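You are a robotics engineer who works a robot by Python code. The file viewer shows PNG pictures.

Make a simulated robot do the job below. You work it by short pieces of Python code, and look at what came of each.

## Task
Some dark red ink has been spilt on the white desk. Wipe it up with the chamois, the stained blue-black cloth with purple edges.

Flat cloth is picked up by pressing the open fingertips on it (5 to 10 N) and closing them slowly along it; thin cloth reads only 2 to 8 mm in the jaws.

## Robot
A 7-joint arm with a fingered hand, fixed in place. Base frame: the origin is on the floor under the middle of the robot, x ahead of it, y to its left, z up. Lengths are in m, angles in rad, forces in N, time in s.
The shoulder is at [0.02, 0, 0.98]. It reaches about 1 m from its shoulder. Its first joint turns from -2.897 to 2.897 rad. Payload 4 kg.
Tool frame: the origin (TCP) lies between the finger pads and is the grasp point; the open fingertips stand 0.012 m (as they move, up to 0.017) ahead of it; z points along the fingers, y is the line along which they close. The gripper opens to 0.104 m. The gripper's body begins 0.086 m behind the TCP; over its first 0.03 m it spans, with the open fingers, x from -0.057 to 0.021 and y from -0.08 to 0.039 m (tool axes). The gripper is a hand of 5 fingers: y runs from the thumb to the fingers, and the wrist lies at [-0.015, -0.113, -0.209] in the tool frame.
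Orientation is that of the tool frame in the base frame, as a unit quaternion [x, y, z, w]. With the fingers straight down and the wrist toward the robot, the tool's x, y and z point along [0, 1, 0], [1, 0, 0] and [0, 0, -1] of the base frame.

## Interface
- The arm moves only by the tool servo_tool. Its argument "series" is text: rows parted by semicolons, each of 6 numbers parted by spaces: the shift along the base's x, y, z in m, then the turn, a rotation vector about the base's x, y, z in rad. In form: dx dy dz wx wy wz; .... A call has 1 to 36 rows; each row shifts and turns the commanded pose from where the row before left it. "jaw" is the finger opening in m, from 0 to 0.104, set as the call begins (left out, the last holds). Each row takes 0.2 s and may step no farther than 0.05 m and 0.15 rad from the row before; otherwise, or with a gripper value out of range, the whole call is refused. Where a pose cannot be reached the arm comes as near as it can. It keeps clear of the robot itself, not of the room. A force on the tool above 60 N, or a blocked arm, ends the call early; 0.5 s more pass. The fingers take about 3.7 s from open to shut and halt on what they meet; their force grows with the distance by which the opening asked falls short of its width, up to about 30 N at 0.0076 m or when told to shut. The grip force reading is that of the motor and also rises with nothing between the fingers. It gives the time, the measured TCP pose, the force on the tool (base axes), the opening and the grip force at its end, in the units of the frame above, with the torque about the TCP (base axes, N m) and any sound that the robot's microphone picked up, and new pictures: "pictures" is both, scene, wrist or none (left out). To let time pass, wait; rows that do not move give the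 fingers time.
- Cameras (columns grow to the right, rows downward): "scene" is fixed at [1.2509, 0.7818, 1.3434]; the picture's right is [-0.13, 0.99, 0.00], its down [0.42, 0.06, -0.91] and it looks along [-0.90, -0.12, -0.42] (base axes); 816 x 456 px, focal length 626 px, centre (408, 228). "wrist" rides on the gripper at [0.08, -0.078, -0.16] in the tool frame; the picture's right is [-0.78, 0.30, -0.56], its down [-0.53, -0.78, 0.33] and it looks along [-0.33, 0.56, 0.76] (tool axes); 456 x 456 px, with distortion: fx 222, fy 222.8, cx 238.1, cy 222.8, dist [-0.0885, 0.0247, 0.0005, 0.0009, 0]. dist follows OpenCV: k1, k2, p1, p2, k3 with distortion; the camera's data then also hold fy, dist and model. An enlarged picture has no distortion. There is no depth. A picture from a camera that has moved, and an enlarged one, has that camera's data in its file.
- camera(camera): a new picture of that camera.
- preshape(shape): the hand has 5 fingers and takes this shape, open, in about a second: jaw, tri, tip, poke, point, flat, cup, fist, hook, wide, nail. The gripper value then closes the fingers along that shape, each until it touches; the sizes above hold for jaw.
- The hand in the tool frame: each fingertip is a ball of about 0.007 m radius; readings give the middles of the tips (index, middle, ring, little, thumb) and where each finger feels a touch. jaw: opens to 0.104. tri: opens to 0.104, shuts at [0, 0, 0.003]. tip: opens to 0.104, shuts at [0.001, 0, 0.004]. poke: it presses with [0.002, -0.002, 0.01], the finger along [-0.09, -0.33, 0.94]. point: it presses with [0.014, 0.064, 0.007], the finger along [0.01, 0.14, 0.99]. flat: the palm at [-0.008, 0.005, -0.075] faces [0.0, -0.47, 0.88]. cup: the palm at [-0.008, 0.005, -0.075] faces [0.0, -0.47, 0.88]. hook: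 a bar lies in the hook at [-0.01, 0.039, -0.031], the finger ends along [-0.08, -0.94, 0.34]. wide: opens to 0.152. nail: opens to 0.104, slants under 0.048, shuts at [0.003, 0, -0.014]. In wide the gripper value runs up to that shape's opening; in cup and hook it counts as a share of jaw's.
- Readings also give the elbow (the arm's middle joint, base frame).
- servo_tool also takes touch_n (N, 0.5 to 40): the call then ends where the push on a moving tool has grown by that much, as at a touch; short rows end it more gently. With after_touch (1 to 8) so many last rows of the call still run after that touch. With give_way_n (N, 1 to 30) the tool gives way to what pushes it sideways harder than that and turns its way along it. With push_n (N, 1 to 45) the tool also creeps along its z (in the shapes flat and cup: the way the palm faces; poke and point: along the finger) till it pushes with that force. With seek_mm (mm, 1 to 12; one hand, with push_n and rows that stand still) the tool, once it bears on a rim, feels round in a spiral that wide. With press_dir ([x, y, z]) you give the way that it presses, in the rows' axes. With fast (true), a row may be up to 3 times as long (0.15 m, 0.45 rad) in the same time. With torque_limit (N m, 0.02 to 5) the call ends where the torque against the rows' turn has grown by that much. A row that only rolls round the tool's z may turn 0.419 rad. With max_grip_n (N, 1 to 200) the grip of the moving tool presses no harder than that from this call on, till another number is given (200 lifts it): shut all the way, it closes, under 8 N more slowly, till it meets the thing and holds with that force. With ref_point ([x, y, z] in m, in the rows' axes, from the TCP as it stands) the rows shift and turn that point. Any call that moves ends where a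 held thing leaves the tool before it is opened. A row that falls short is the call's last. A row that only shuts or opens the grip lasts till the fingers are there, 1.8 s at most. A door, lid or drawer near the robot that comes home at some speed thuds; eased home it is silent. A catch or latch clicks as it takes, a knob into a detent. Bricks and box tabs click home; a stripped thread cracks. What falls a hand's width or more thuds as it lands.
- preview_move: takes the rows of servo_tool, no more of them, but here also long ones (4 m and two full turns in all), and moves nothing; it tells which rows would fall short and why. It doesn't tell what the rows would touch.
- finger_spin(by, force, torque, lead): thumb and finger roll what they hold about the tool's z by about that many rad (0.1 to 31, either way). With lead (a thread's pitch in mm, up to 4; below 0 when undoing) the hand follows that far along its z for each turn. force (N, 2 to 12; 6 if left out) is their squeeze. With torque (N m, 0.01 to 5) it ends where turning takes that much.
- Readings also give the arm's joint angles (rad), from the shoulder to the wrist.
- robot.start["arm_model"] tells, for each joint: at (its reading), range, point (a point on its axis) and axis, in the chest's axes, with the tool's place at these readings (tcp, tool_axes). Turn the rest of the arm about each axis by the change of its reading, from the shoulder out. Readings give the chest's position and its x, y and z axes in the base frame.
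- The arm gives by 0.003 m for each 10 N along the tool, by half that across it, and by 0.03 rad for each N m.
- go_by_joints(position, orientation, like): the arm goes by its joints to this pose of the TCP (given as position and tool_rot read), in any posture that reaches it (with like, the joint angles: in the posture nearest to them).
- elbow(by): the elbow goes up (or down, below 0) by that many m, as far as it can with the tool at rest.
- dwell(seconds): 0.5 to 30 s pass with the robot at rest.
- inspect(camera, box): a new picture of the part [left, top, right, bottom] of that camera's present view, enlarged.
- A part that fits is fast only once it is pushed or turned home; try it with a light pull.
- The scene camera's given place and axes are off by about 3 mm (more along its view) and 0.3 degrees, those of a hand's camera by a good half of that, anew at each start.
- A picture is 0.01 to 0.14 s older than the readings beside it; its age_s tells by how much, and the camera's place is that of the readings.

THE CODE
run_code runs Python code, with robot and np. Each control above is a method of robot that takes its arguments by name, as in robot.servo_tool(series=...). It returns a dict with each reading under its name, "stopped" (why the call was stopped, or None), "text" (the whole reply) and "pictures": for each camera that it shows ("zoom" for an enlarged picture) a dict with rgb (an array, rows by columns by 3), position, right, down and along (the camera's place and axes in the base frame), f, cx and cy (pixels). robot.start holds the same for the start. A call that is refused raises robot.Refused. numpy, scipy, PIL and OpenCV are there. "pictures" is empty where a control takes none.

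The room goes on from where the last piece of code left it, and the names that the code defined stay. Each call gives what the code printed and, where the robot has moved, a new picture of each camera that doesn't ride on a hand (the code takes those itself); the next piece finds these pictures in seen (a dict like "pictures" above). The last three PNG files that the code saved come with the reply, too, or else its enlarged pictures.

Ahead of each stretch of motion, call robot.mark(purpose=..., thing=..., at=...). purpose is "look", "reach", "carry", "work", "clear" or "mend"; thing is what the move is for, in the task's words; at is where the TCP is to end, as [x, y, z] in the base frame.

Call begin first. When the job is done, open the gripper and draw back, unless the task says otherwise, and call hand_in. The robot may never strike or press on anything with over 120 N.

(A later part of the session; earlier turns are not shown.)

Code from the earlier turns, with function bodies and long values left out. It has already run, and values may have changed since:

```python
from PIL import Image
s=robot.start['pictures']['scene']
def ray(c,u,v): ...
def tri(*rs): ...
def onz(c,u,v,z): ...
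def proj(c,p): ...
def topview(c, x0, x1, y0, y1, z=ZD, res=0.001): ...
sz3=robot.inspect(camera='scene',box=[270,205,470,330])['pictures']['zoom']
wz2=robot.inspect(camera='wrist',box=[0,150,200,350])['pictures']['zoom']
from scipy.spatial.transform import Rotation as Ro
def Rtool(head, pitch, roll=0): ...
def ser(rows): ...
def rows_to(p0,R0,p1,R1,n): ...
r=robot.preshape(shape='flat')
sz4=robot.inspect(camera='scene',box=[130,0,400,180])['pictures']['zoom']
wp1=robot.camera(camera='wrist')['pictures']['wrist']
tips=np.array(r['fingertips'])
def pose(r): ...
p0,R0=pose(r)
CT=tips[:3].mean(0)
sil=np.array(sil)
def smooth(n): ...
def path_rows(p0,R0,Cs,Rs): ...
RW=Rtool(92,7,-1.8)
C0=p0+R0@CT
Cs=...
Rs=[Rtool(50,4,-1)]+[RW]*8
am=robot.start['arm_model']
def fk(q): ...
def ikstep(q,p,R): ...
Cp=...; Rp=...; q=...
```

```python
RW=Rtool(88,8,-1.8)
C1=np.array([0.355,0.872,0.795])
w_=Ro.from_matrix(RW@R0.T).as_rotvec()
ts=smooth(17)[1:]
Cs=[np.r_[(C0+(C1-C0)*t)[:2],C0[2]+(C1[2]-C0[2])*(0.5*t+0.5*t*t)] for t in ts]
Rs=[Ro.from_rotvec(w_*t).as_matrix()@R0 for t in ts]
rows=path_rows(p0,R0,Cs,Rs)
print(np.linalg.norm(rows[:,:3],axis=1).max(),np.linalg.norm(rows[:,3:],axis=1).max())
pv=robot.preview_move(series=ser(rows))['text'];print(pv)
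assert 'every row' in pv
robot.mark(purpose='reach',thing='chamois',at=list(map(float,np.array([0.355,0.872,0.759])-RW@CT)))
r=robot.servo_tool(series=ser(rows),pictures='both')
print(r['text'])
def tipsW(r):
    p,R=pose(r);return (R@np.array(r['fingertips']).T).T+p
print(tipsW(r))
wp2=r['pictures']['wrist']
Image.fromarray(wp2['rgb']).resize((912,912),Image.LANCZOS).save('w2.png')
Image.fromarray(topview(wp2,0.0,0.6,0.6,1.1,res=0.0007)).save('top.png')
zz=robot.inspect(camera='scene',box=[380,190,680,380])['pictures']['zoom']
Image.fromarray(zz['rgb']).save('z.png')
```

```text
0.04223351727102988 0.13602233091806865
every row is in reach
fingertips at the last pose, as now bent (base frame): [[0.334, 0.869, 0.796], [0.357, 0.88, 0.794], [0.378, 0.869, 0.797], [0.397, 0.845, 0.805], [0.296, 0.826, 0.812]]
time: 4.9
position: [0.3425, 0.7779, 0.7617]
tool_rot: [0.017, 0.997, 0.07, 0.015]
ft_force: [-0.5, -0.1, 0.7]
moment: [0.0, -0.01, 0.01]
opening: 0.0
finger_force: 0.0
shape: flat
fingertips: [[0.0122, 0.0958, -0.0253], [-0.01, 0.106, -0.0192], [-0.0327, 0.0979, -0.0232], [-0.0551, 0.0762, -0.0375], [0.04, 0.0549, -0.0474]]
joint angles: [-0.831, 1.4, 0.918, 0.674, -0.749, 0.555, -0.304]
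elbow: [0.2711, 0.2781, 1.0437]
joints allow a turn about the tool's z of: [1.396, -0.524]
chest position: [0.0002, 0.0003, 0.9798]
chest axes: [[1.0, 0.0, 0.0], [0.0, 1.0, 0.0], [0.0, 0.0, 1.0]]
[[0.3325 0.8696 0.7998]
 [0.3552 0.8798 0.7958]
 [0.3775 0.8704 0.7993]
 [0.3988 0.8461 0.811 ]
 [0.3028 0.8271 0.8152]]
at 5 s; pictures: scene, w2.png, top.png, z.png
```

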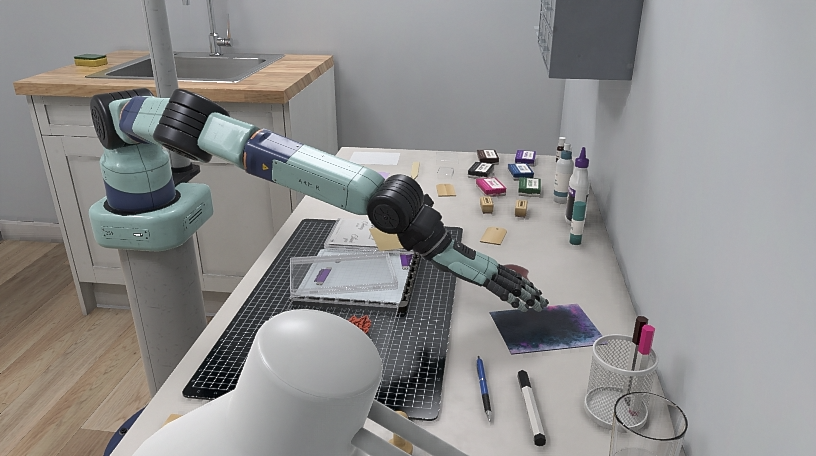

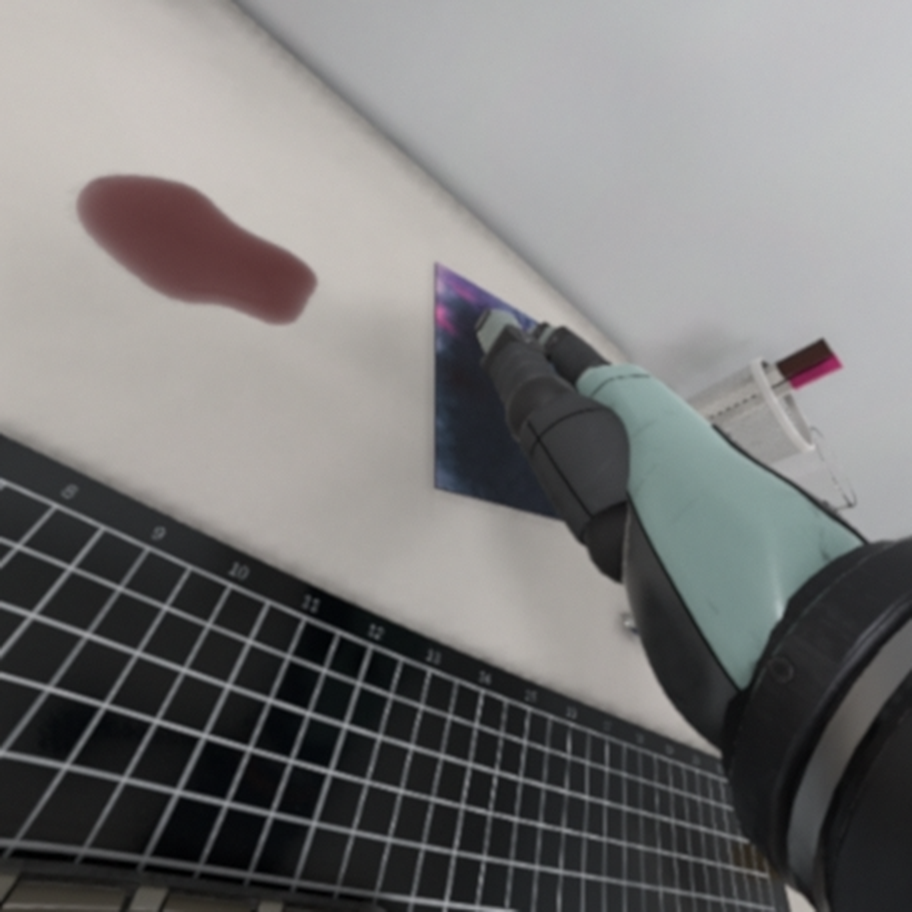

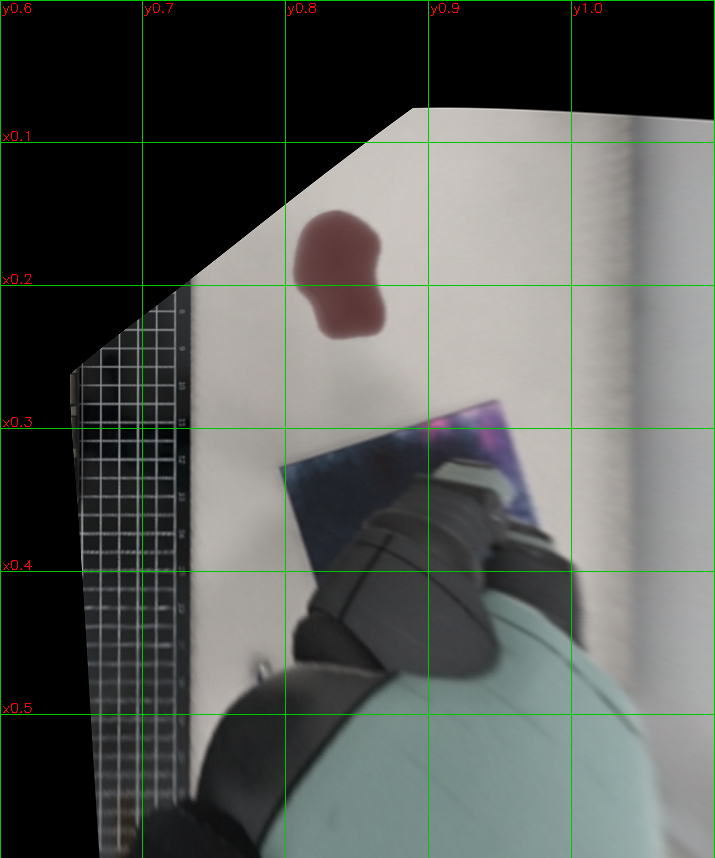

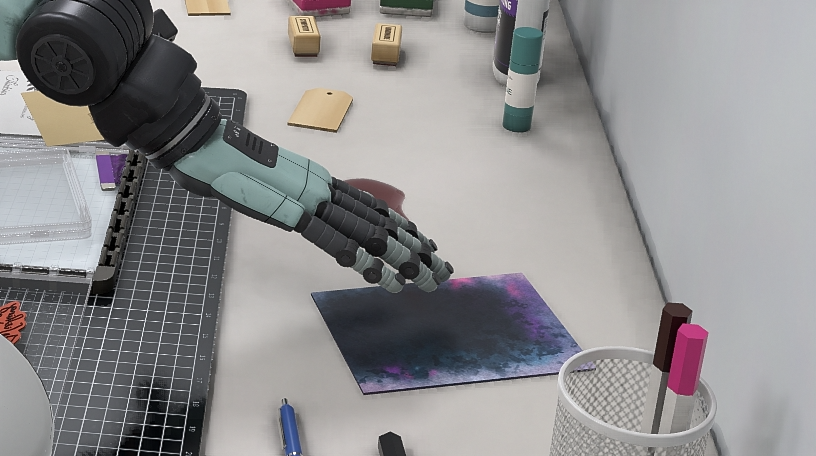

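```python
tips=np.array(r['fingertips']);CT=tips[:3].mean(0)
p,R=pose(r);Cn=p+R@CT
RW2=Rtool(88,11,-1.0)
w_=Ro.from_matrix(RW2@R.T).as_rotvec()
Cs=[];Rs=[]
for t in np.linspace(0,1,7)[1:]:
    Cs.append(Cn+(np.array([0.361,0.872,0.770])-Cn)*t);Rs.append(Ro.from_rotvec(w_*t).as_matrix()@R)
for z in np.arange(0.767,0.748,-0.003):
    Cs.append([0.361,0.872,z]);Rs.append(RW2)
r=robot.servo_tool(series=ser(path_rows(p,R,Cs,Rs)),touch_n=3)
print(r['text']);print(tipsW(r))
if r['stopped']:
    r=robot.servo_tool(series=ser(np.zeros((4,6))),push_n=8,press_dir=[0,0,-1],pictures='wrist')
    print(r['text']);print(tipsW(r))
    Image.fromarray(r['pictures']['wrist']['rgb']).resize((912,912),Image.LANCZOS).save('w2.png')
zz=robot.inspect(camera='scene',box=[420,240,640,370])['pictures']['zoom']
Image.fromarray(zz['rgb']).save('z.png')
```

```text
time: 8.2
position: [0.3504, 0.7788, 0.7163]
tool_rot: [0.018, 0.994, 0.103, 0.014]
ft_force: [0.2, 0.6, 3.3]
moment: [0.28, -0.07, 0.02]
opening: 0.0961
finger_force: 0.0
shape: flat
fingertips: [[0.0122, 0.0958, -0.0253], [-0.0111, 0.1072, -0.021], [-0.0327, 0.0979, -0.0232], [-0.0551, 0.0762, -0.0375], [0.04, 0.0549, -0.0474]]
joint angles: [-0.801, 1.478, 0.934, 0.693, -0.74, 0.424, -0.361]
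elbow: [0.2852, 0.2748, 1.0168]
joints allow a turn about the tool's z of: [1.571, -0.524]
chest position: [0.0002, 0.0002, 0.9798]
chest axes: [[1.0, 0.0, 0.0001], [0.0, 1.0, 0.0001], [-0.0001, -0.0001, 1.0]]
stopped in row 13: the force on the tool changed by as much as was asked; the commanded pose now lies on the row's line, as far along as the tool got
[[0.3406 0.8678 0.7604]
 [0.3644 0.8789 0.7591]
 [0.3856 0.8685 0.7599]
 [0.4068 0.8435 0.77  ]
 [0.3108 0.8244 0.773 ]]
time: 9.7
position: [0.3499, 0.7798, 0.7147]
tool_rot: [0.015, 0.994, 0.106, 0.012]
ft_force: [-0.1, -1.7, 7.5]
mean force: [-0.02, -0.25, 5.26]
moment: [0.69, -0.1, -0.04]
opening: 0.0961
finger_force: 0.1
shape: flat
fingertips: [[0.0122, 0.0958, -0.0253], [-0.0109, 0.108, -0.0208], [-0.0327, 0.0979, -0.0232], [-0.0551, 0.0762, -0.0375], [0.04, 0.0549, -0.0474]]
joint angles: [-0.796, 1.485, 0.946, 0.693, -0.737, 0.421, -0.379]
elbow: [0.2842, 0.2707, 1.0124]
joints allow a turn about the tool's z of: [1.571, -0.524]
chest position: [0.0001, 0.0001, 0.9798]
chest axes: [[1.0, 0.0, 0.0001], [0.0, 1.0, 0.0002], [-0.0001, -0.0002, 1.0]]
[[0.3396 0.8685 0.7594]
 [0.3632 0.8806 0.7581]
 [0.3846 0.8695 0.7587]
 [0.406  0.8446 0.7686]
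 [0.3101 0.8248 0.7718]]
at 10 s; pictures: scene, w2.png, z.png
```

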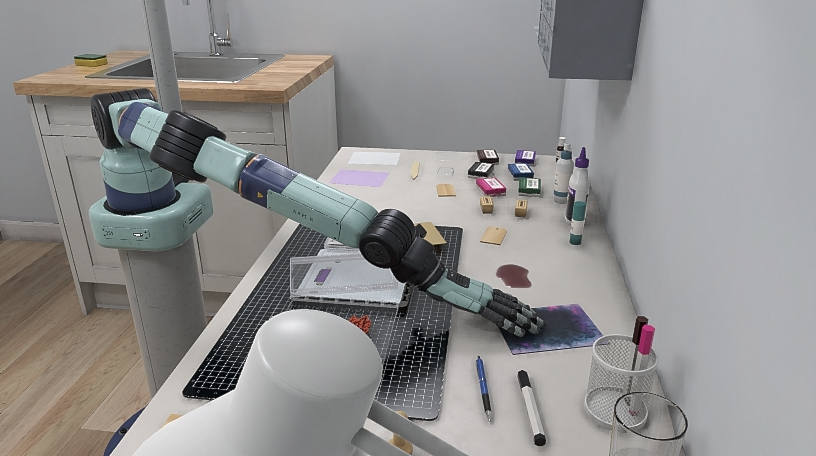

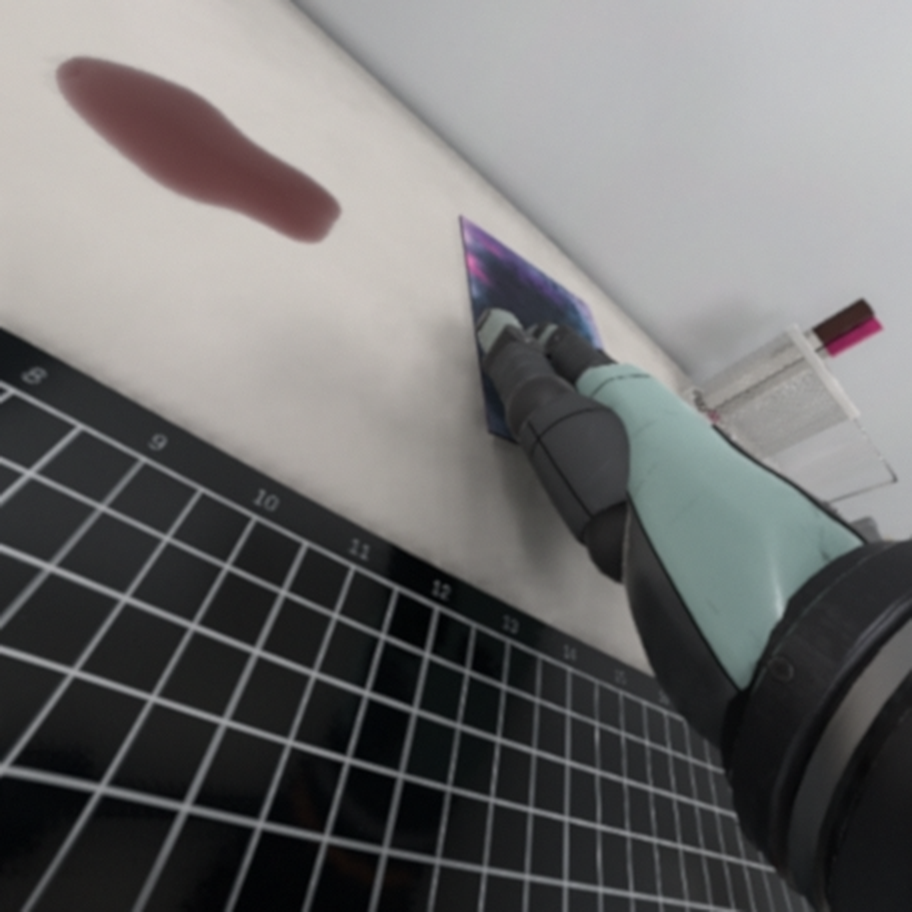

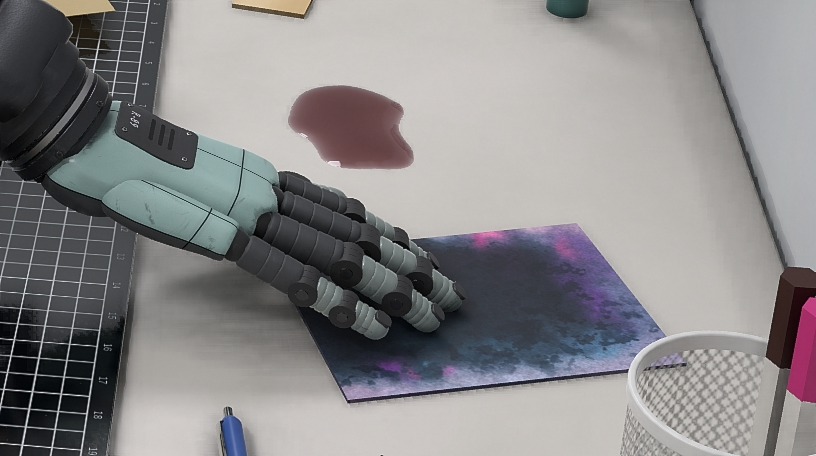

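```python
def cen(r): return tipsW(r)[:3].mean(0)
def slide(pts,push=8,pictures='wrist'):
    global r
    c=cen(r)[:2];P=np.vstack([c,pts]);d=np.diff(P,axis=0)
    rows=np.c_[d,np.zeros((len(d),4))]
    r=robot.servo_tool(series=ser(rows),push_n=push,press_dir=[0,0,-1],pictures=pictures)
    print(r['text']);print(tipsW(r))
    if pictures=='wrist': Image.fromarray(r['pictures']['wrist']['rgb']).resize((912,912),Image.LANCZOS).save('w2.png')
def look(box=[420,220,660,370]):
    zz=robot.inspect(camera='scene',box=box)['pictures']['zoom']
    Image.fromarray(zz['rgb']).save('z.png');return zz
off=np.array(r['position'])-cen(r)
c=cen(r)[:2];g=np.array([0.285,0.85])
robot.mark(purpose='work',thing='dark red ink',at=list(map(float,np.r_[g,0.759]+off)))
slide([c+(g-c)*t for t in smooth(8)[1:]])
zz=look()
```

```text
time: 11.9
position: [0.2751, 0.7581, 0.7156]
tool_rot: [0.019, 0.994, 0.11, 0.012]
ft_force: [2.5, 0.9, 8.6]
moment: [0.84, -0.02, -0.2]
opening: 0.0961
finger_force: 0.0
shape: flat
fingertips: [[0.0122, 0.0958, -0.0253], [-0.0105, 0.1074, -0.0201], [-0.0327, 0.0979, -0.0232], [-0.0551, 0.0762, -0.0375], [0.04, 0.0549, -0.0474]]
joint angles: [-0.848, 1.288, 0.668, 1.035, -0.756, 0.173, -0.033]
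elbow: [0.2628, 0.2742, 1.0848]
joints allow a turn about the tool's z of: [1.92, -1.047]
chest position: [0.0002, 0.0001, 0.9798]
chest axes: [[1.0, 0.0, 0.0], [0.0, 1.0, 0.0002], [0.0, -0.0002, 1.0]]
[[0.2656 0.8465 0.761 ]
 [0.2888 0.858  0.7589]
 [0.3106 0.8472 0.7603]
 [0.3318 0.822  0.77  ]
 [0.2357 0.8029 0.7731]]
at 12 s; pictures: scene, w2.png, z.png
```

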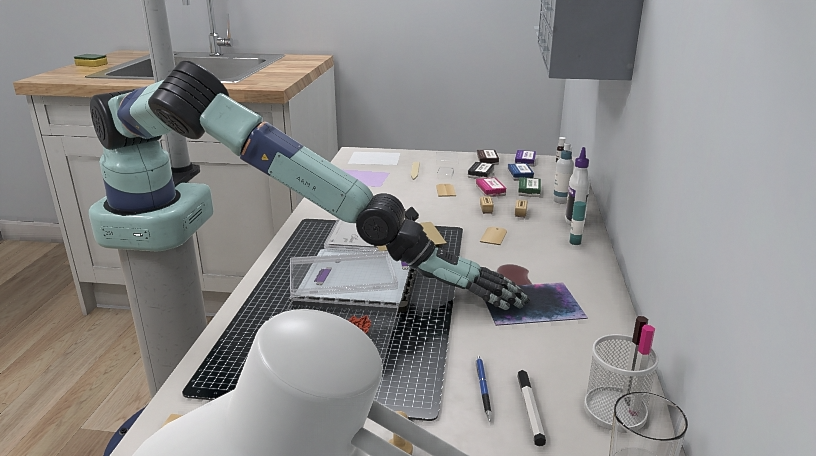

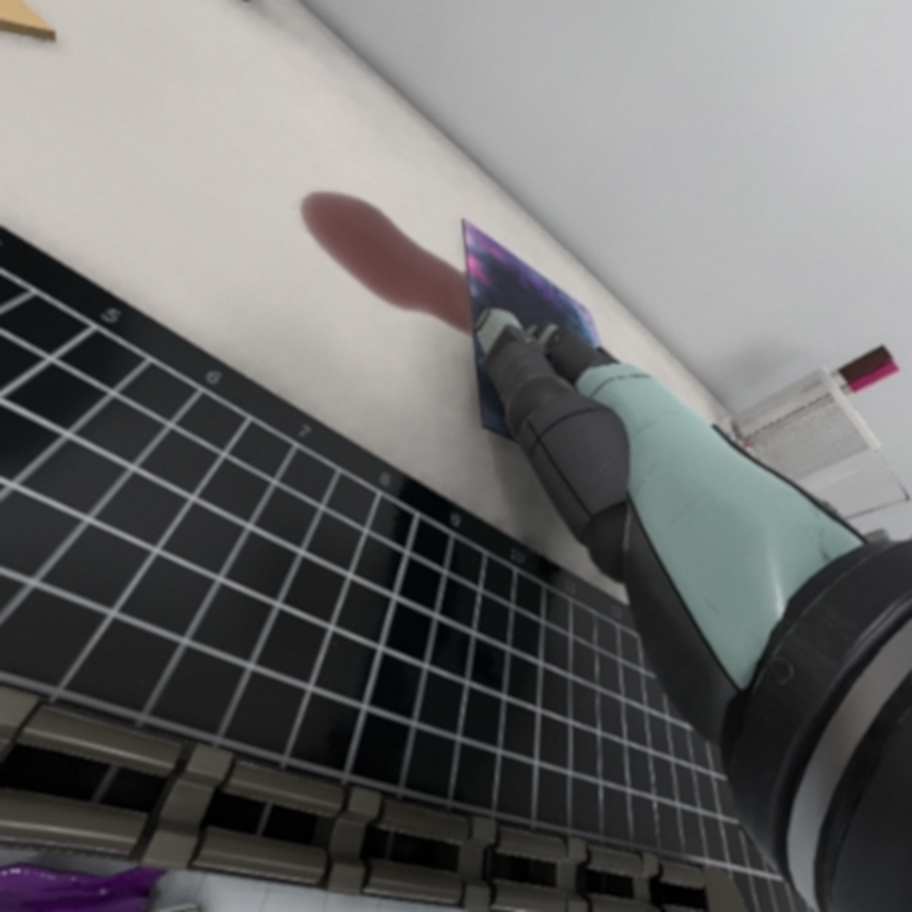

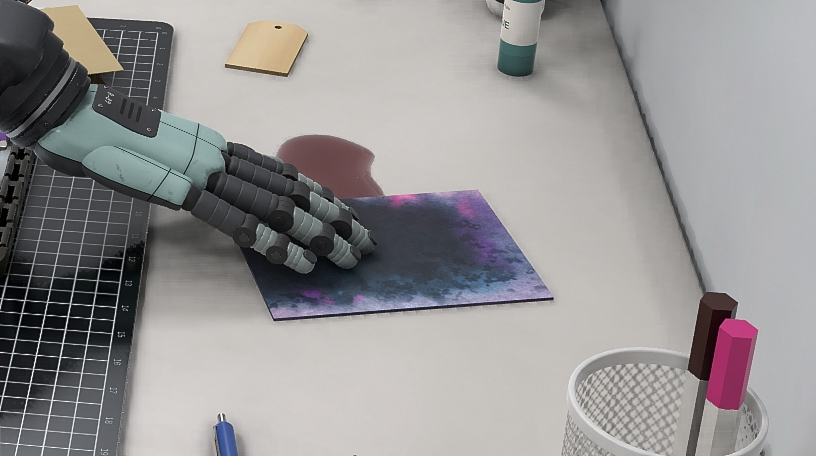

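```python
c=cen(r)[:2];g=np.array([0.185,0.838])
robot.mark(purpose='work',thing='dark red ink',at=list(map(float,np.r_[g,0.759]+off)))
def trap(n,k=2):
    v=np.ones(n);
    for i in range(k): v[i]=v[-1-i]=(i+1)/(k+1)
    return np.cumsum(v)/v.sum()
slide([c+(g-c)*t for t in trap(16)])
zz=look()
wp3=r['pictures']['wrist']
Image.fromarray(topview(wp3,-0.05,0.45,0.6,1.1,res=0.0007)).save('top.png')
```

```text
time: 15.5
position: [0.1727, 0.7466, 0.7154]
tool_rot: [0.02, 0.994, 0.11, 0.012]
ft_force: [2.6, -1.2, 8.5]
moment: [0.85, -0.06, -0.24]
opening: 0.0961
finger_force: 0.0
shape: flat
fingertips: [[0.0122, 0.0958, -0.0253], [-0.0113, 0.1052, -0.02], [-0.0327, 0.0979, -0.0232], [-0.0551, 0.0762, -0.0375], [0.04, 0.0549, -0.0474]]
joint angles: [-1.154, 1.101, 0.267, 1.253, -0.614, -0.04, 0.257]
elbow: [0.157, 0.3082, 1.1497]
joints allow a turn about the tool's z of: [2.094, -1.571]
chest position: [0.0002, 0.0001, 0.9798]
chest axes: [[1.0, 0.0, 0.0], [0.0, 1.0, 0.0002], [0.0, -0.0002, 1.0]]
[[0.1634 0.835  0.7608]
 [0.1873 0.8443 0.7582]
 [0.2083 0.8356 0.7601]
 [0.2295 0.8104 0.7697]
 [0.1334 0.7915 0.7729]]
at 16 s; pictures: scene, w2.png, z.png, top.png
```

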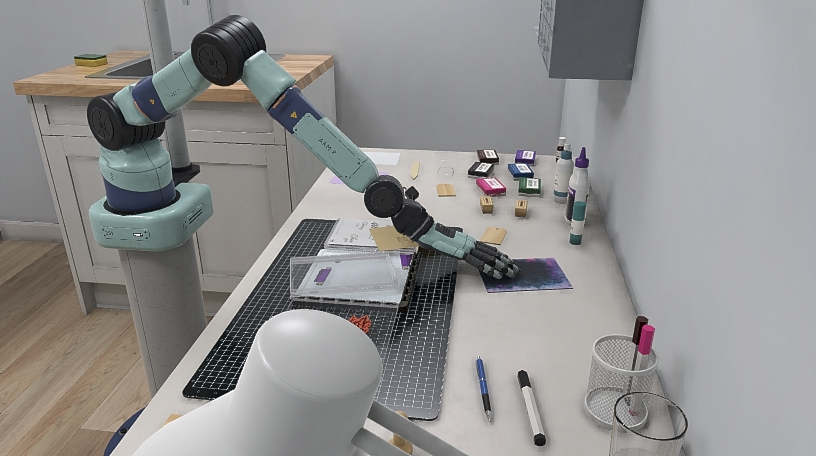

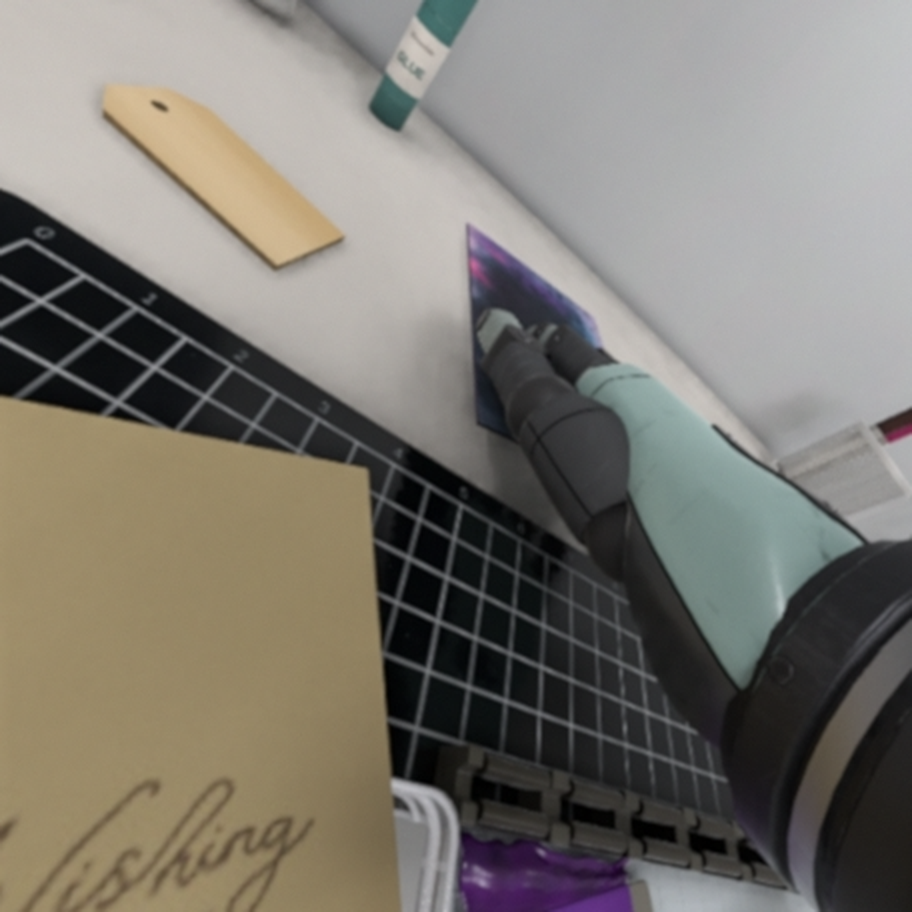

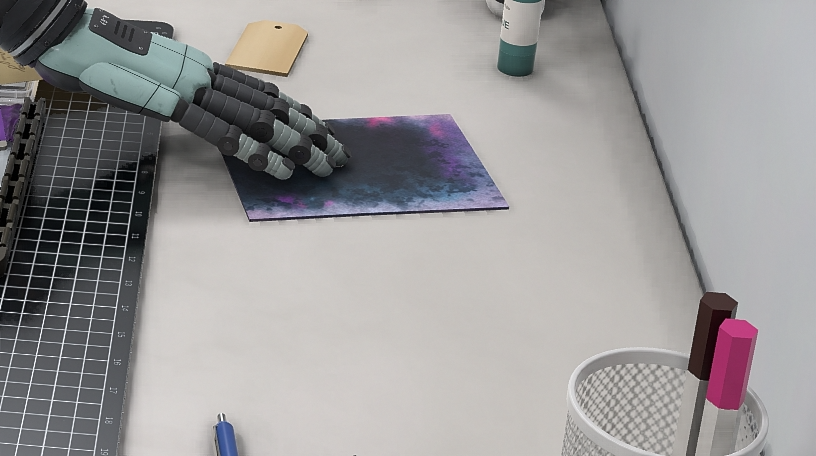

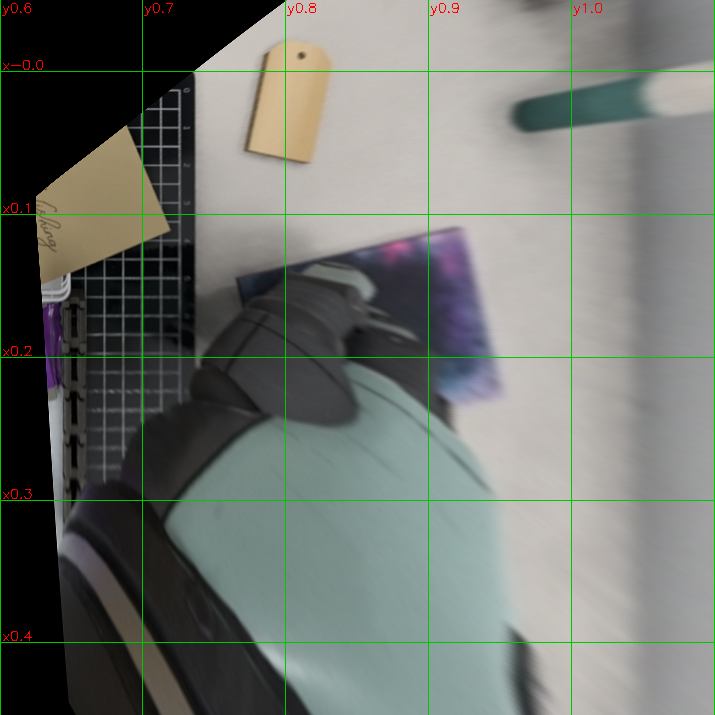

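```python
print('card',tri(ray(wp3,184,234),ray(sz3,687,140)))
c=cen(r)[:2]
cx,cy,a,b=0.192,0.838,0.036,0.021
P=[c+(np.array([cx-a,cy])-c)*t for t in trap(5,1)]
for th in np.linspace(0,4*np.pi,31)[1:]:
    P.append([cx-a*np.cos(th),cy+b*np.sin(th)])
robot.mark(purpose='work',thing='dark red ink',at=list(map(float,np.r_[P[-1],0.759]+off)))
slide(np.array(P),pictures='none')
if not r['stopped']:
    c=cen(r)[:2];g=np.array([0.305,0.85])
    robot.mark(purpose='work',thing='dark red ink',at=list(map(float,np.r_[g,0.759]+off)))
    slide([np.array([c[0]+(g[0]-c[0])*t,c[1]+(g[1]-c[1])*t**3]) for t in trap(18)])
zz=look()
wp3=robot.camera(camera='wrist')['pictures']['wrist']
Image.fromarray(topview(wp3,-0.05,0.45,0.6,1.1,res=0.0007)).save('top.png')
```

```text
card (array([0.105 , 0.7045, 0.773 ]), [np.float64(0.002254859676795397), np.float64(0.0022548596767954427)])
time: 23.0
position: [0.1418, 0.7448, 0.7159]
tool_rot: [0.02, 0.993, 0.112, 0.013]
ft_force: [2.4, -1.1, 10.1]
moment: [0.99, -0.08, -0.2]
opening: 0.0961
finger_force: 0.1
shape: flat
fingertips: [[0.0122, 0.0958, -0.0253], [-0.0097, 0.1047, -0.02], [-0.0327, 0.0979, -0.0232], [-0.0551, 0.0762, -0.0375], [0.04, 0.0549, -0.0474]]
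joint angles: [-1.258, 1.073, 0.168, 1.293, -0.454, -0.08, 0.202]
elbow: [0.1217, 0.3177, 1.1625]
joints allow a turn about the tool's z of: [2.094, -1.571]
chest position: [0.0002, 0.0, 0.9798]
chest axes: [[1.0, 0.0, 0.0], [0.0, 1.0, 0.0003], [0.0, -0.0003, 1.0]]
[[0.1324 0.833  0.7617]
 [0.1547 0.8419 0.759 ]
 [0.1774 0.8336 0.7611]
 [0.1985 0.8083 0.7706]
 [0.1024 0.7895 0.7735]]
time: 27.1
position: [0.2871, 0.7596, 0.7153]
tool_rot: [0.011, 0.994, 0.11, 0.013]
ft_force: [-2.9, -0.3, 7.4]
moment: [0.83, -0.18, 0.25]
opening: 0.0961
finger_force: 0.0
shape: flat
fingertips: [[0.0122, 0.0958, -0.0253], [-0.0107, 0.1058, -0.0179], [-0.0327, 0.0979, -0.0232], [-0.0551, 0.0762, -0.0375], [0.04, 0.0549, -0.0474]]
joint angles: [-0.833, 1.306, 0.688, 0.998, -0.644, 0.202, -0.183]
elbow: [0.2694, 0.2714, 1.0787]
joints allow a turn about the tool's z of: [1.745, -0.873]
chest position: [0.0001, 0.0001, 0.9798]
chest axes: [[1.0, 0.0, 0.0001], [0.0, 1.0, 0.0002], [-0.0001, -0.0002, 1.0]]
[[0.276  0.8478 0.7607]
 [0.2993 0.8586 0.7562]
 [0.321  0.8492 0.7601]
 [0.3426 0.8244 0.7698]
 [0.2468 0.8038 0.7726]]
at 27 s; pictures: scene, w2.png, z.png, top.png
```

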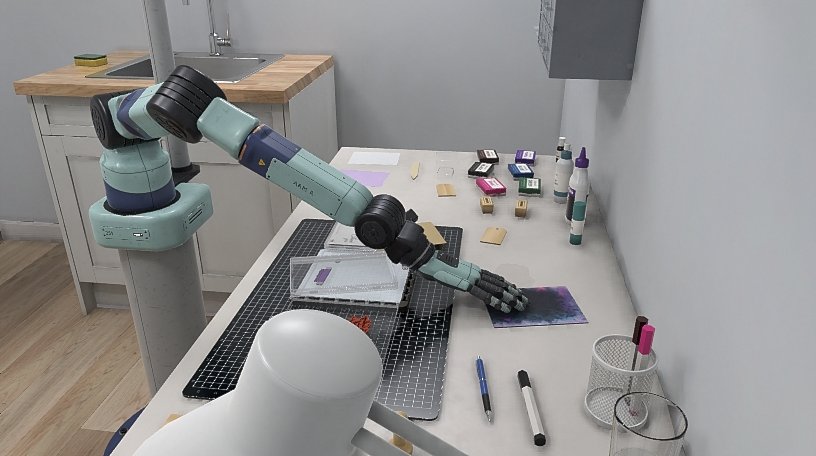

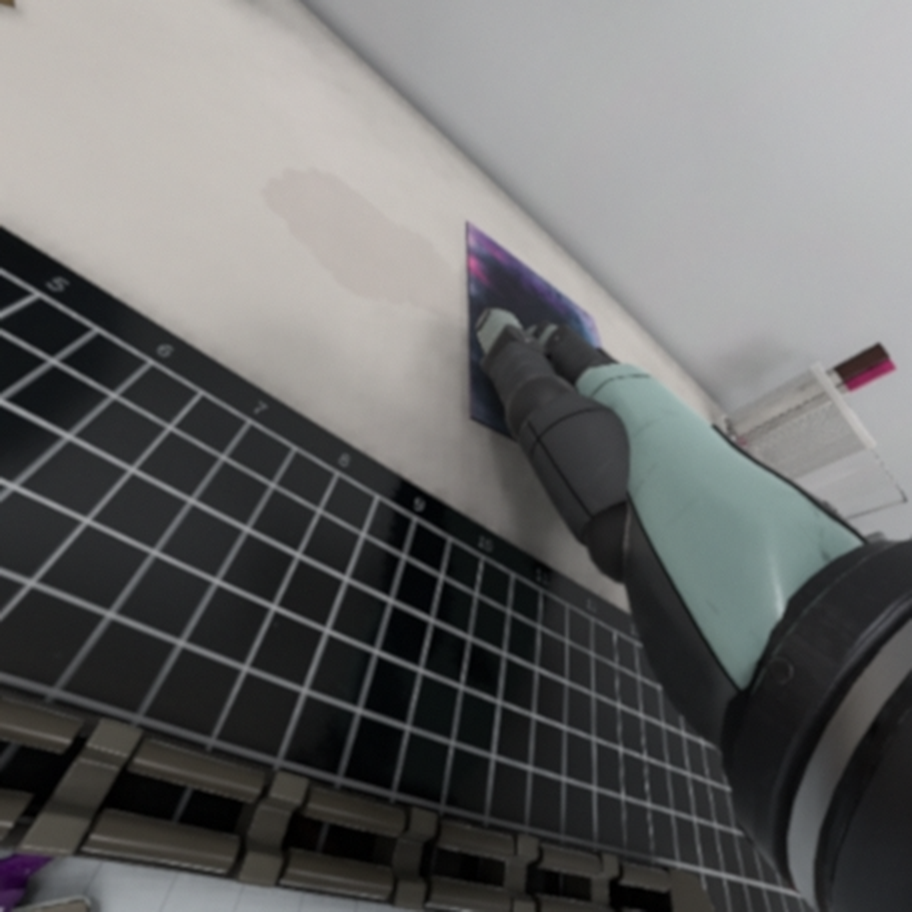

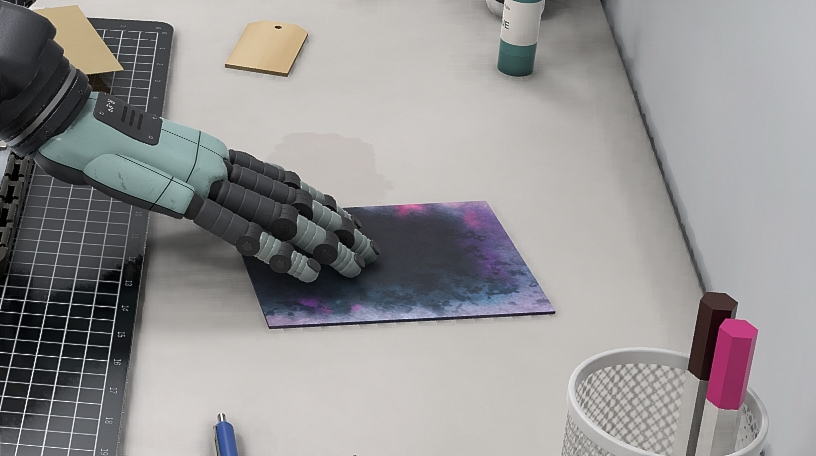

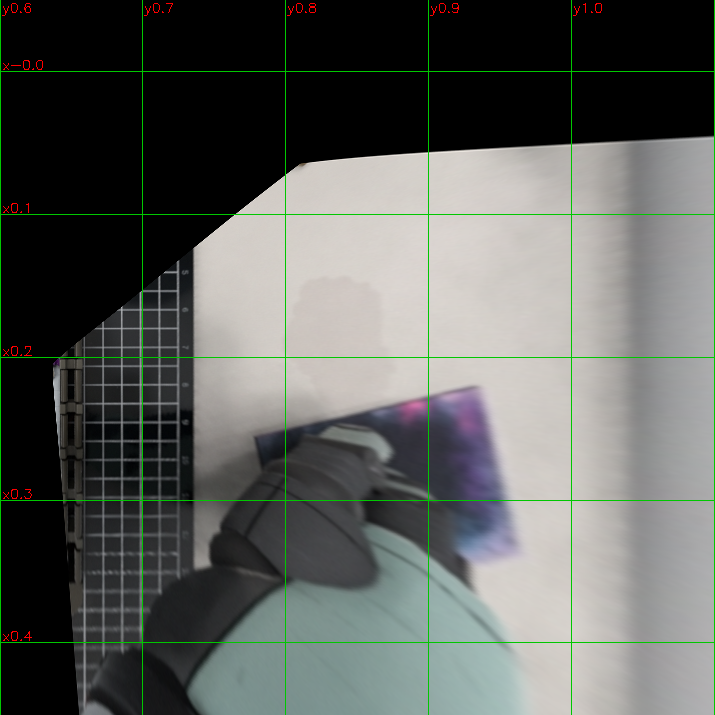

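```python
def film(tag,n=6):
    ims=[robot.inspect(camera='scene',box=[465,245,585,312])['pictures']['zoom'] for _ in range(n)]
    a=np.mean([i['rgb'].astype(float) for i in ims],0)
    ws=[robot.camera(camera='wrist')['pictures']['wrist'] for _ in range(n)]
    w=dict(ws[0]);w['rgb']=np.mean([i['rgb'].astype('f4') for i in ws],0)
    t=topview(w,0.08,0.32,0.74,0.98,res=0.0004)
    m=np.median(t[50:350,380:500].reshape(-1,3),0)
    Image.fromarray(np.clip((t-m)*5+170,0,255).astype('u1')).save(f'ft_{tag}.png')
    m2=np.median(a[50:200,550:750].reshape(-1,3),0)
    Image.fromarray(np.clip((a-m2)*5+170,0,255).astype('u1')).save(f'fs_{tag}.png')
    for x in (0.13,0.155,0.175,0.19,0.21,0.225):
        i=int((x-0.08)/0.0004);print(x,[t[i-6:i+6,int((y-0.74)/0.0004)-8:int((y-0.74)/0.0004)+8].mean((0,1)).round(1) for y in (0.82,0.84,0.86,0.89)])
    return a,t
fa=film('a')
```

```text
0.13 [array([197. , 192.1, 186.8], dtype=float32), array([198.2, 193.1, 187.9], dtype=float32), array([198.8, 193.9, 188.7], dtype=float32), array([201.2, 195.7, 191.5], dtype=float32)]
0.155 [array([189.7, 182.4, 177.3], dtype=float32), array([192.1, 184.3, 180. ], dtype=float32), array([192.7, 185.7, 181.4], dtype=float32), array([201.4, 195.7, 191.9], dtype=float32)]
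0.175 [array([189.4, 182.7, 177.9], dtype=float32), array([190.4, 183.4, 178.6], dtype=float32), array([191.4, 185.1, 180.1], dtype=float32), array([199.3, 194.1, 189.7], dtype=float32)]
0.19 [array([188.2, 181.2, 176.2], dtype=float32), array([190.2, 182.7, 177.9], dtype=float32), array([191.7, 185. , 180.1], dtype=float32), array([198.3, 193.5, 188.5], dtype=float32)]
0.21 [array([187. , 180.3, 175.4], dtype=float32), array([188.4, 182. , 176.8], dtype=float32), array([188.2, 181.6, 176.9], dtype=float32), array([197.1, 192.5, 187.1], dtype=float32)]
0.225 [array([180.4, 175.4, 170.5], dtype=float32), array([186.7, 180.3, 175.5], dtype=float32), array([188.9, 183. , 177.8], dtype=float32), array([191.8, 186.9, 182.1], dtype=float32)]
at 27 s; pictures: ft_a.png, fs_a.png
```

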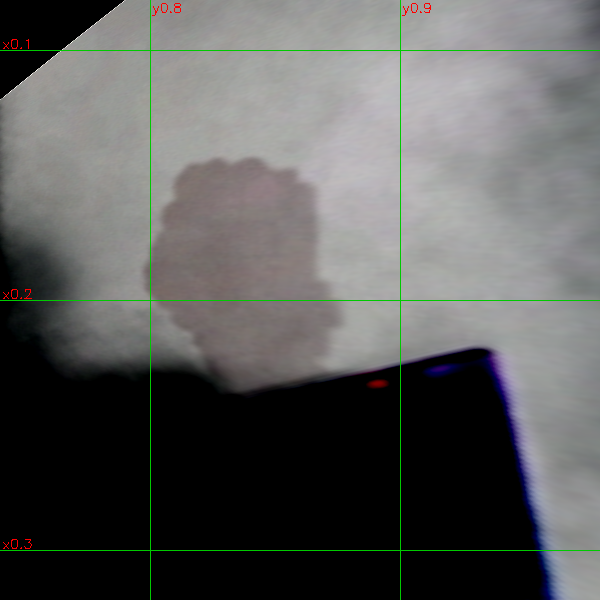

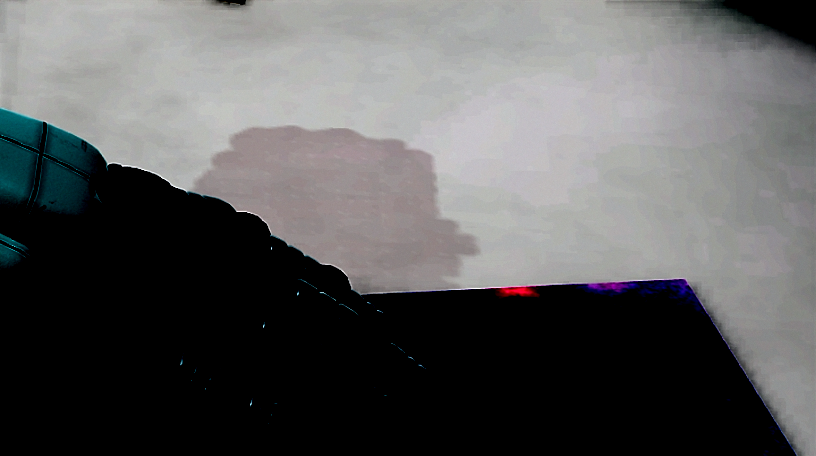

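```python
r=robot.dwell(seconds=5)
print(r['time'],r['ft_force'])
fb=film('b')
```

```text
32.1 [-2.0, -0.3, 7.6]
0.13 [array([202.4, 197.5, 192. ], dtype=float32), array([203.6, 198.5, 193.1], dtype=float32), array([204.1, 199.3, 193.8], dtype=float32), array([207. , 201.2, 197. ], dtype=float32)]
0.155 [array([198.2, 191.2, 185.9], dtype=float32), array([200.4, 193.2, 189. ], dtype=float32), array([200.3, 194.1, 189.3], dtype=float32), array([207.1, 201.5, 197.3], dtype=float32)]
0.175 [array([197.8, 191.8, 186.3], dtype=float32), array([198.5, 192. , 186.7], dtype=float32), array([200.4, 193.9, 189.2], dtype=float32), array([204.8, 199.6, 194.6], dtype=float32)]
0.19 [array([196.5, 190.1, 185.1], dtype=float32), array([197.9, 191.6, 186.4], dtype=float32), array([200.1, 193.7, 188.9], dtype=float32), array([204.2, 199.5, 194.2], dtype=float32)]
0.21 [array([195.4, 189.4, 184.1], dtype=float32), array([196.8, 190.4, 185.4], dtype=float32), array([196.4, 190.1, 185. ], dtype=float32), array([203. , 198.1, 192.5], dtype=float32)]
0.225 [array([188.1, 183.1, 178.1], dtype=float32), array([195.1, 189.3, 184.2], dtype=float32), array([196.5, 190.6, 185.4], dtype=float32), array([198. , 193.2, 188.1], dtype=float32)]
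at 32 s; pictures: scene, ft_b.png, fs_b.png
```

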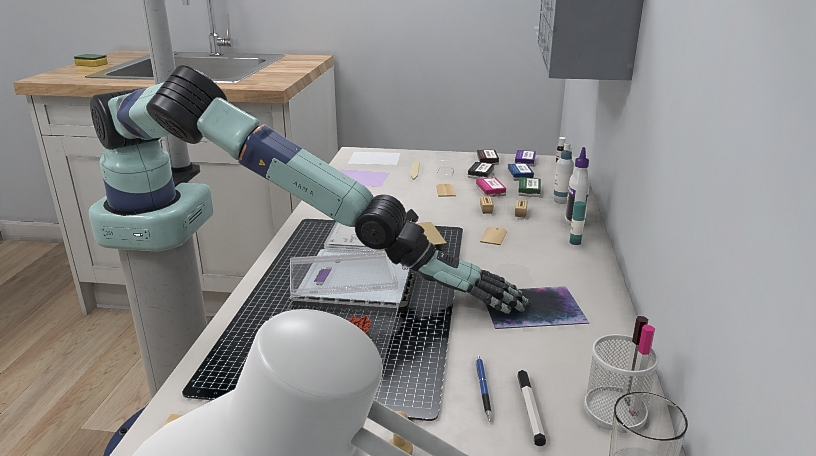

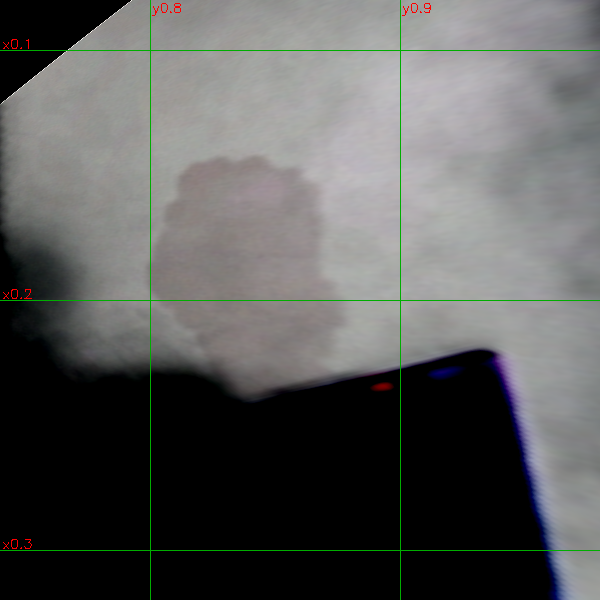

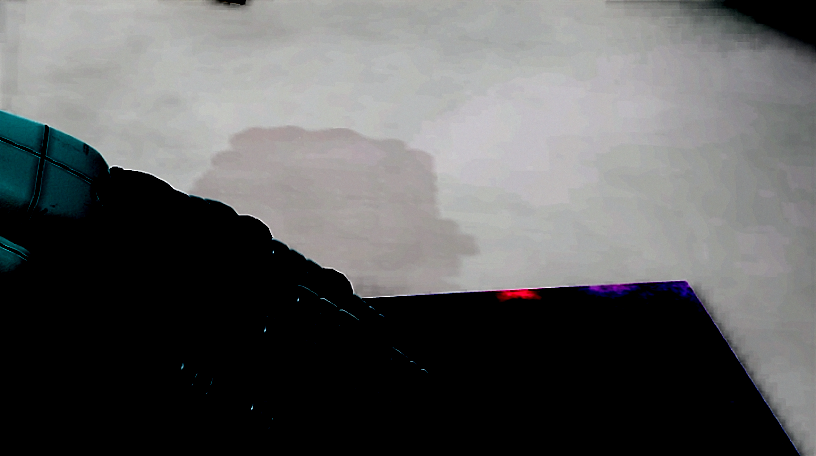

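```python
c=cen(r)[:2];g=c+np.array([0.063,0.02]);print(c,g)
robot.mark(purpose='carry',thing='chamois',at=list(map(float,np.r_[g,0.759]+off)))
slide([c+(g-c)*t for t in smooth(8)[1:]],pictures='none')
r=robot.dwell(seconds=12)
print(r['time'],r['ft_force'])
fc=film('c')
zz=look()
```

```text
[0.3009 0.8512] [0.3639 0.8712]
time: 34.4
position: [0.3496, 0.7791, 0.7176]
tool_rot: [0.013, 0.994, 0.107, 0.013]
ft_force: [-3.9, -1.1, 7.8]
moment: [0.76, -0.17, 0.18]
opening: 0.0961
finger_force: 0.0
shape: flat
fingertips: [[0.0122, 0.0958, -0.0253], [-0.0125, 0.106, -0.0183], [-0.0327, 0.0979, -0.0232], [-0.0551, 0.0762, -0.0375], [0.04, 0.0549, -0.0474]]
joint angles: [-0.805, 1.461, 0.874, 0.707, -0.618, 0.396, -0.438]
elbow: [0.2819, 0.2745, 1.0201]
joints allow a turn about the tool's z of: [1.571, -0.524]
chest position: [0.0001, 0.0001, 0.9798]
chest axes: [[1.0, 0.0, 0.0001], [0.0, 1.0, 0.0002], [-0.0001, -0.0002, 1.0]]
[[0.3389 0.8676 0.7624]
 [0.364  0.8784 0.7584]
 [0.3839 0.8689 0.7619]
 [0.4053 0.844  0.7717]
 [0.3095 0.8238 0.7747]]
46.4 [-1.4, -0.3, 7.9]
0.13 [array([0., 0., 0.], dtype=float32), array([145. , 141.5, 137.6], dtype=float32), array([204.2, 199.3, 194. ], dtype=float32), array([206.2, 200.6, 196.4], dtype=float32)]
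0.155 [array([201.9, 197.1, 191.4], dtype=float32), array([203.6, 198.6, 193.3], dtype=float32), array([204.6, 199.4, 194.5], dtype=float32), array([206.7, 201.4, 197.5], dtype=float32)]
0.175 [array([202.7, 197.9, 192.4], dtype=float32), array([203. , 197.8, 192.4], dtype=float32), array([204.5, 198.7, 193.9], dtype=float32), array([204.7, 199.3, 194.9], dtype=float32)]
0.19 [array([202.3, 196.6, 191. ], dtype=float32), array([203.1, 197.4, 192. ], dtype=float32), array([203.3, 197.8, 192.3], dtype=float32), array([203.9, 198.8, 193.6], dtype=float32)]
0.21 [array([201.9, 196.1, 190.7], dtype=float32), array([201.9, 196.3, 190.7], dtype=float32), array([201.2, 195.6, 190. ], dtype=float32), array([202.9, 198.2, 192.6], dtype=float32)]
0.225 [array([203.5, 198. , 192.4], dtype=float32), array([202.5, 197.1, 192. ], dtype=float32), array([201.9, 197. , 191.5], dtype=float32), array([201.2, 196.2, 190.8], dtype=float32)]
at 46 s; pictures: scene, ft_c.png, fs_c.png, z.png
```

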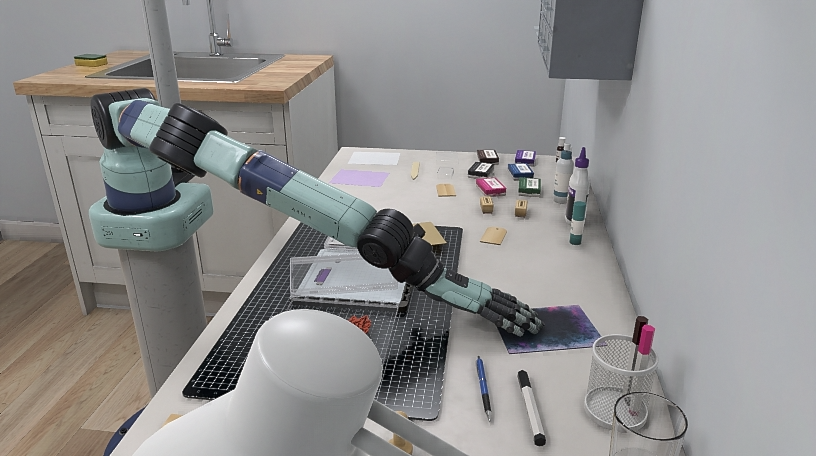

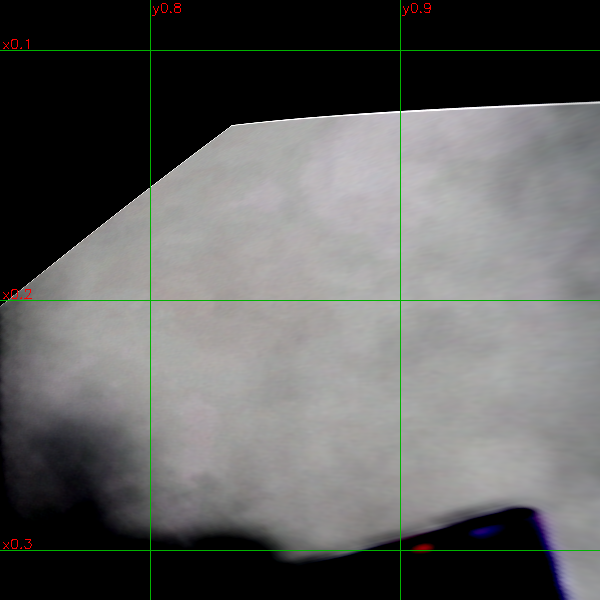

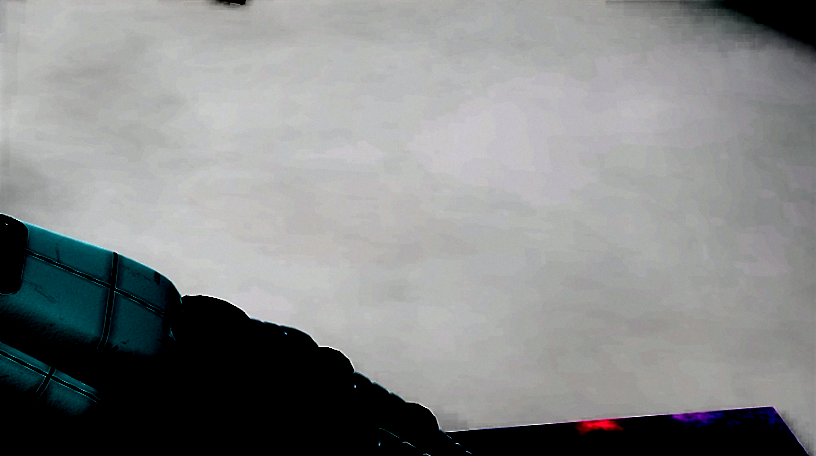

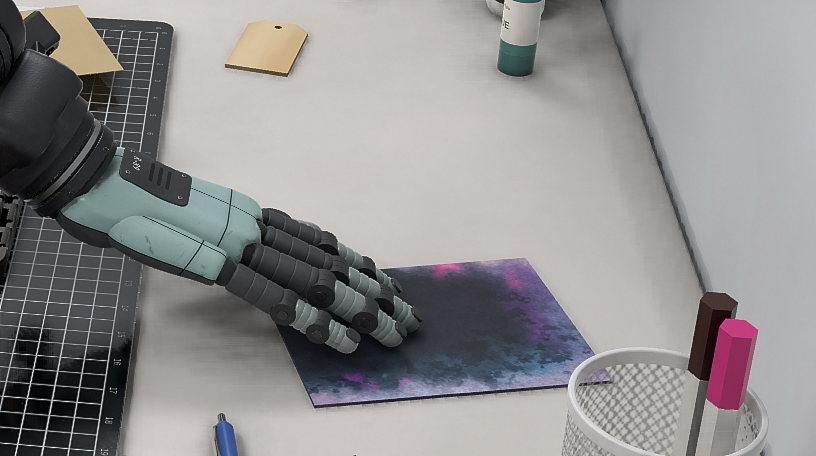

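```python
p,R=pose(r)
B=np.array([[0,0,0],[0,0,0.11],[-0.02,-0.13,0.19]])
ts=smooth(10)
Q=np.array([(1-t)**2*B[0]+2*t*(1-t)*B[1]+t*t*B[2] for t in ts])
rows=np.c_[np.diff(Q,axis=0),np.zeros((10,3))]
pv=robot.preview_move(series=ser(rows))['text'];print(pv);assert 'every row' in pv
robot.mark(purpose='clear',thing='chamois',at=list(map(float,p+B[2])))
r=robot.servo_tool(series=ser(rows),jaw=0.104,pictures='both')
print(r['text'])
Image.fromarray(r['pictures']['wrist']['rgb']).resize((912,912),Image.LANCZOS).save('w2.png')
zz=look([440,220,680,380])
d=np.abs(r['pictures']['scene']['rgb'].astype(int)-s['rgb'].astype(int))
Image.fromarray(np.clip(d*3,0,255).astype('u1')).save('diff.png')
```

```text
every row is in reach
fingertips at the last pose, as now bent (base frame): [[0.322, 0.737, 0.943], [0.345, 0.747, 0.94], [0.366, 0.738, 0.944], [0.388, 0.713, 0.953], [0.292, 0.695, 0.957]]
time: 48.9
position: [0.331, 0.6474, 0.8995]
tool_rot: [0.016, 0.995, 0.096, 0.013]
ft_force: [0.7, -0.5, 0.9]
moment: [0.01, 0.01, 0.01]
opening: 0.0961
finger_force: 0.0
shape: flat
fingertips: [[0.0122, 0.0958, -0.0253], [-0.01, 0.1059, -0.0188], [-0.0327, 0.0979, -0.0232], [-0.0551, 0.0762, -0.0375], [0.04, 0.0549, -0.0474]]
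joint angles: [-0.492, 0.911, 0.888, 1.333, -0.52, 0.393, -0.269]
elbow: [0.2836, 0.1425, 1.2133]
joints allow a turn about the tool's z of: [2.618, -1.571]
chest position: [0.0002, 0.0003, 0.9798]
chest axes: [[1.0, 0.0, 0.0], [0.0, 1.0, 0.0], [0.0, 0.0, 1.0]]
at 49 s; pictures: scene, w2.png, z.png, diff.png
```

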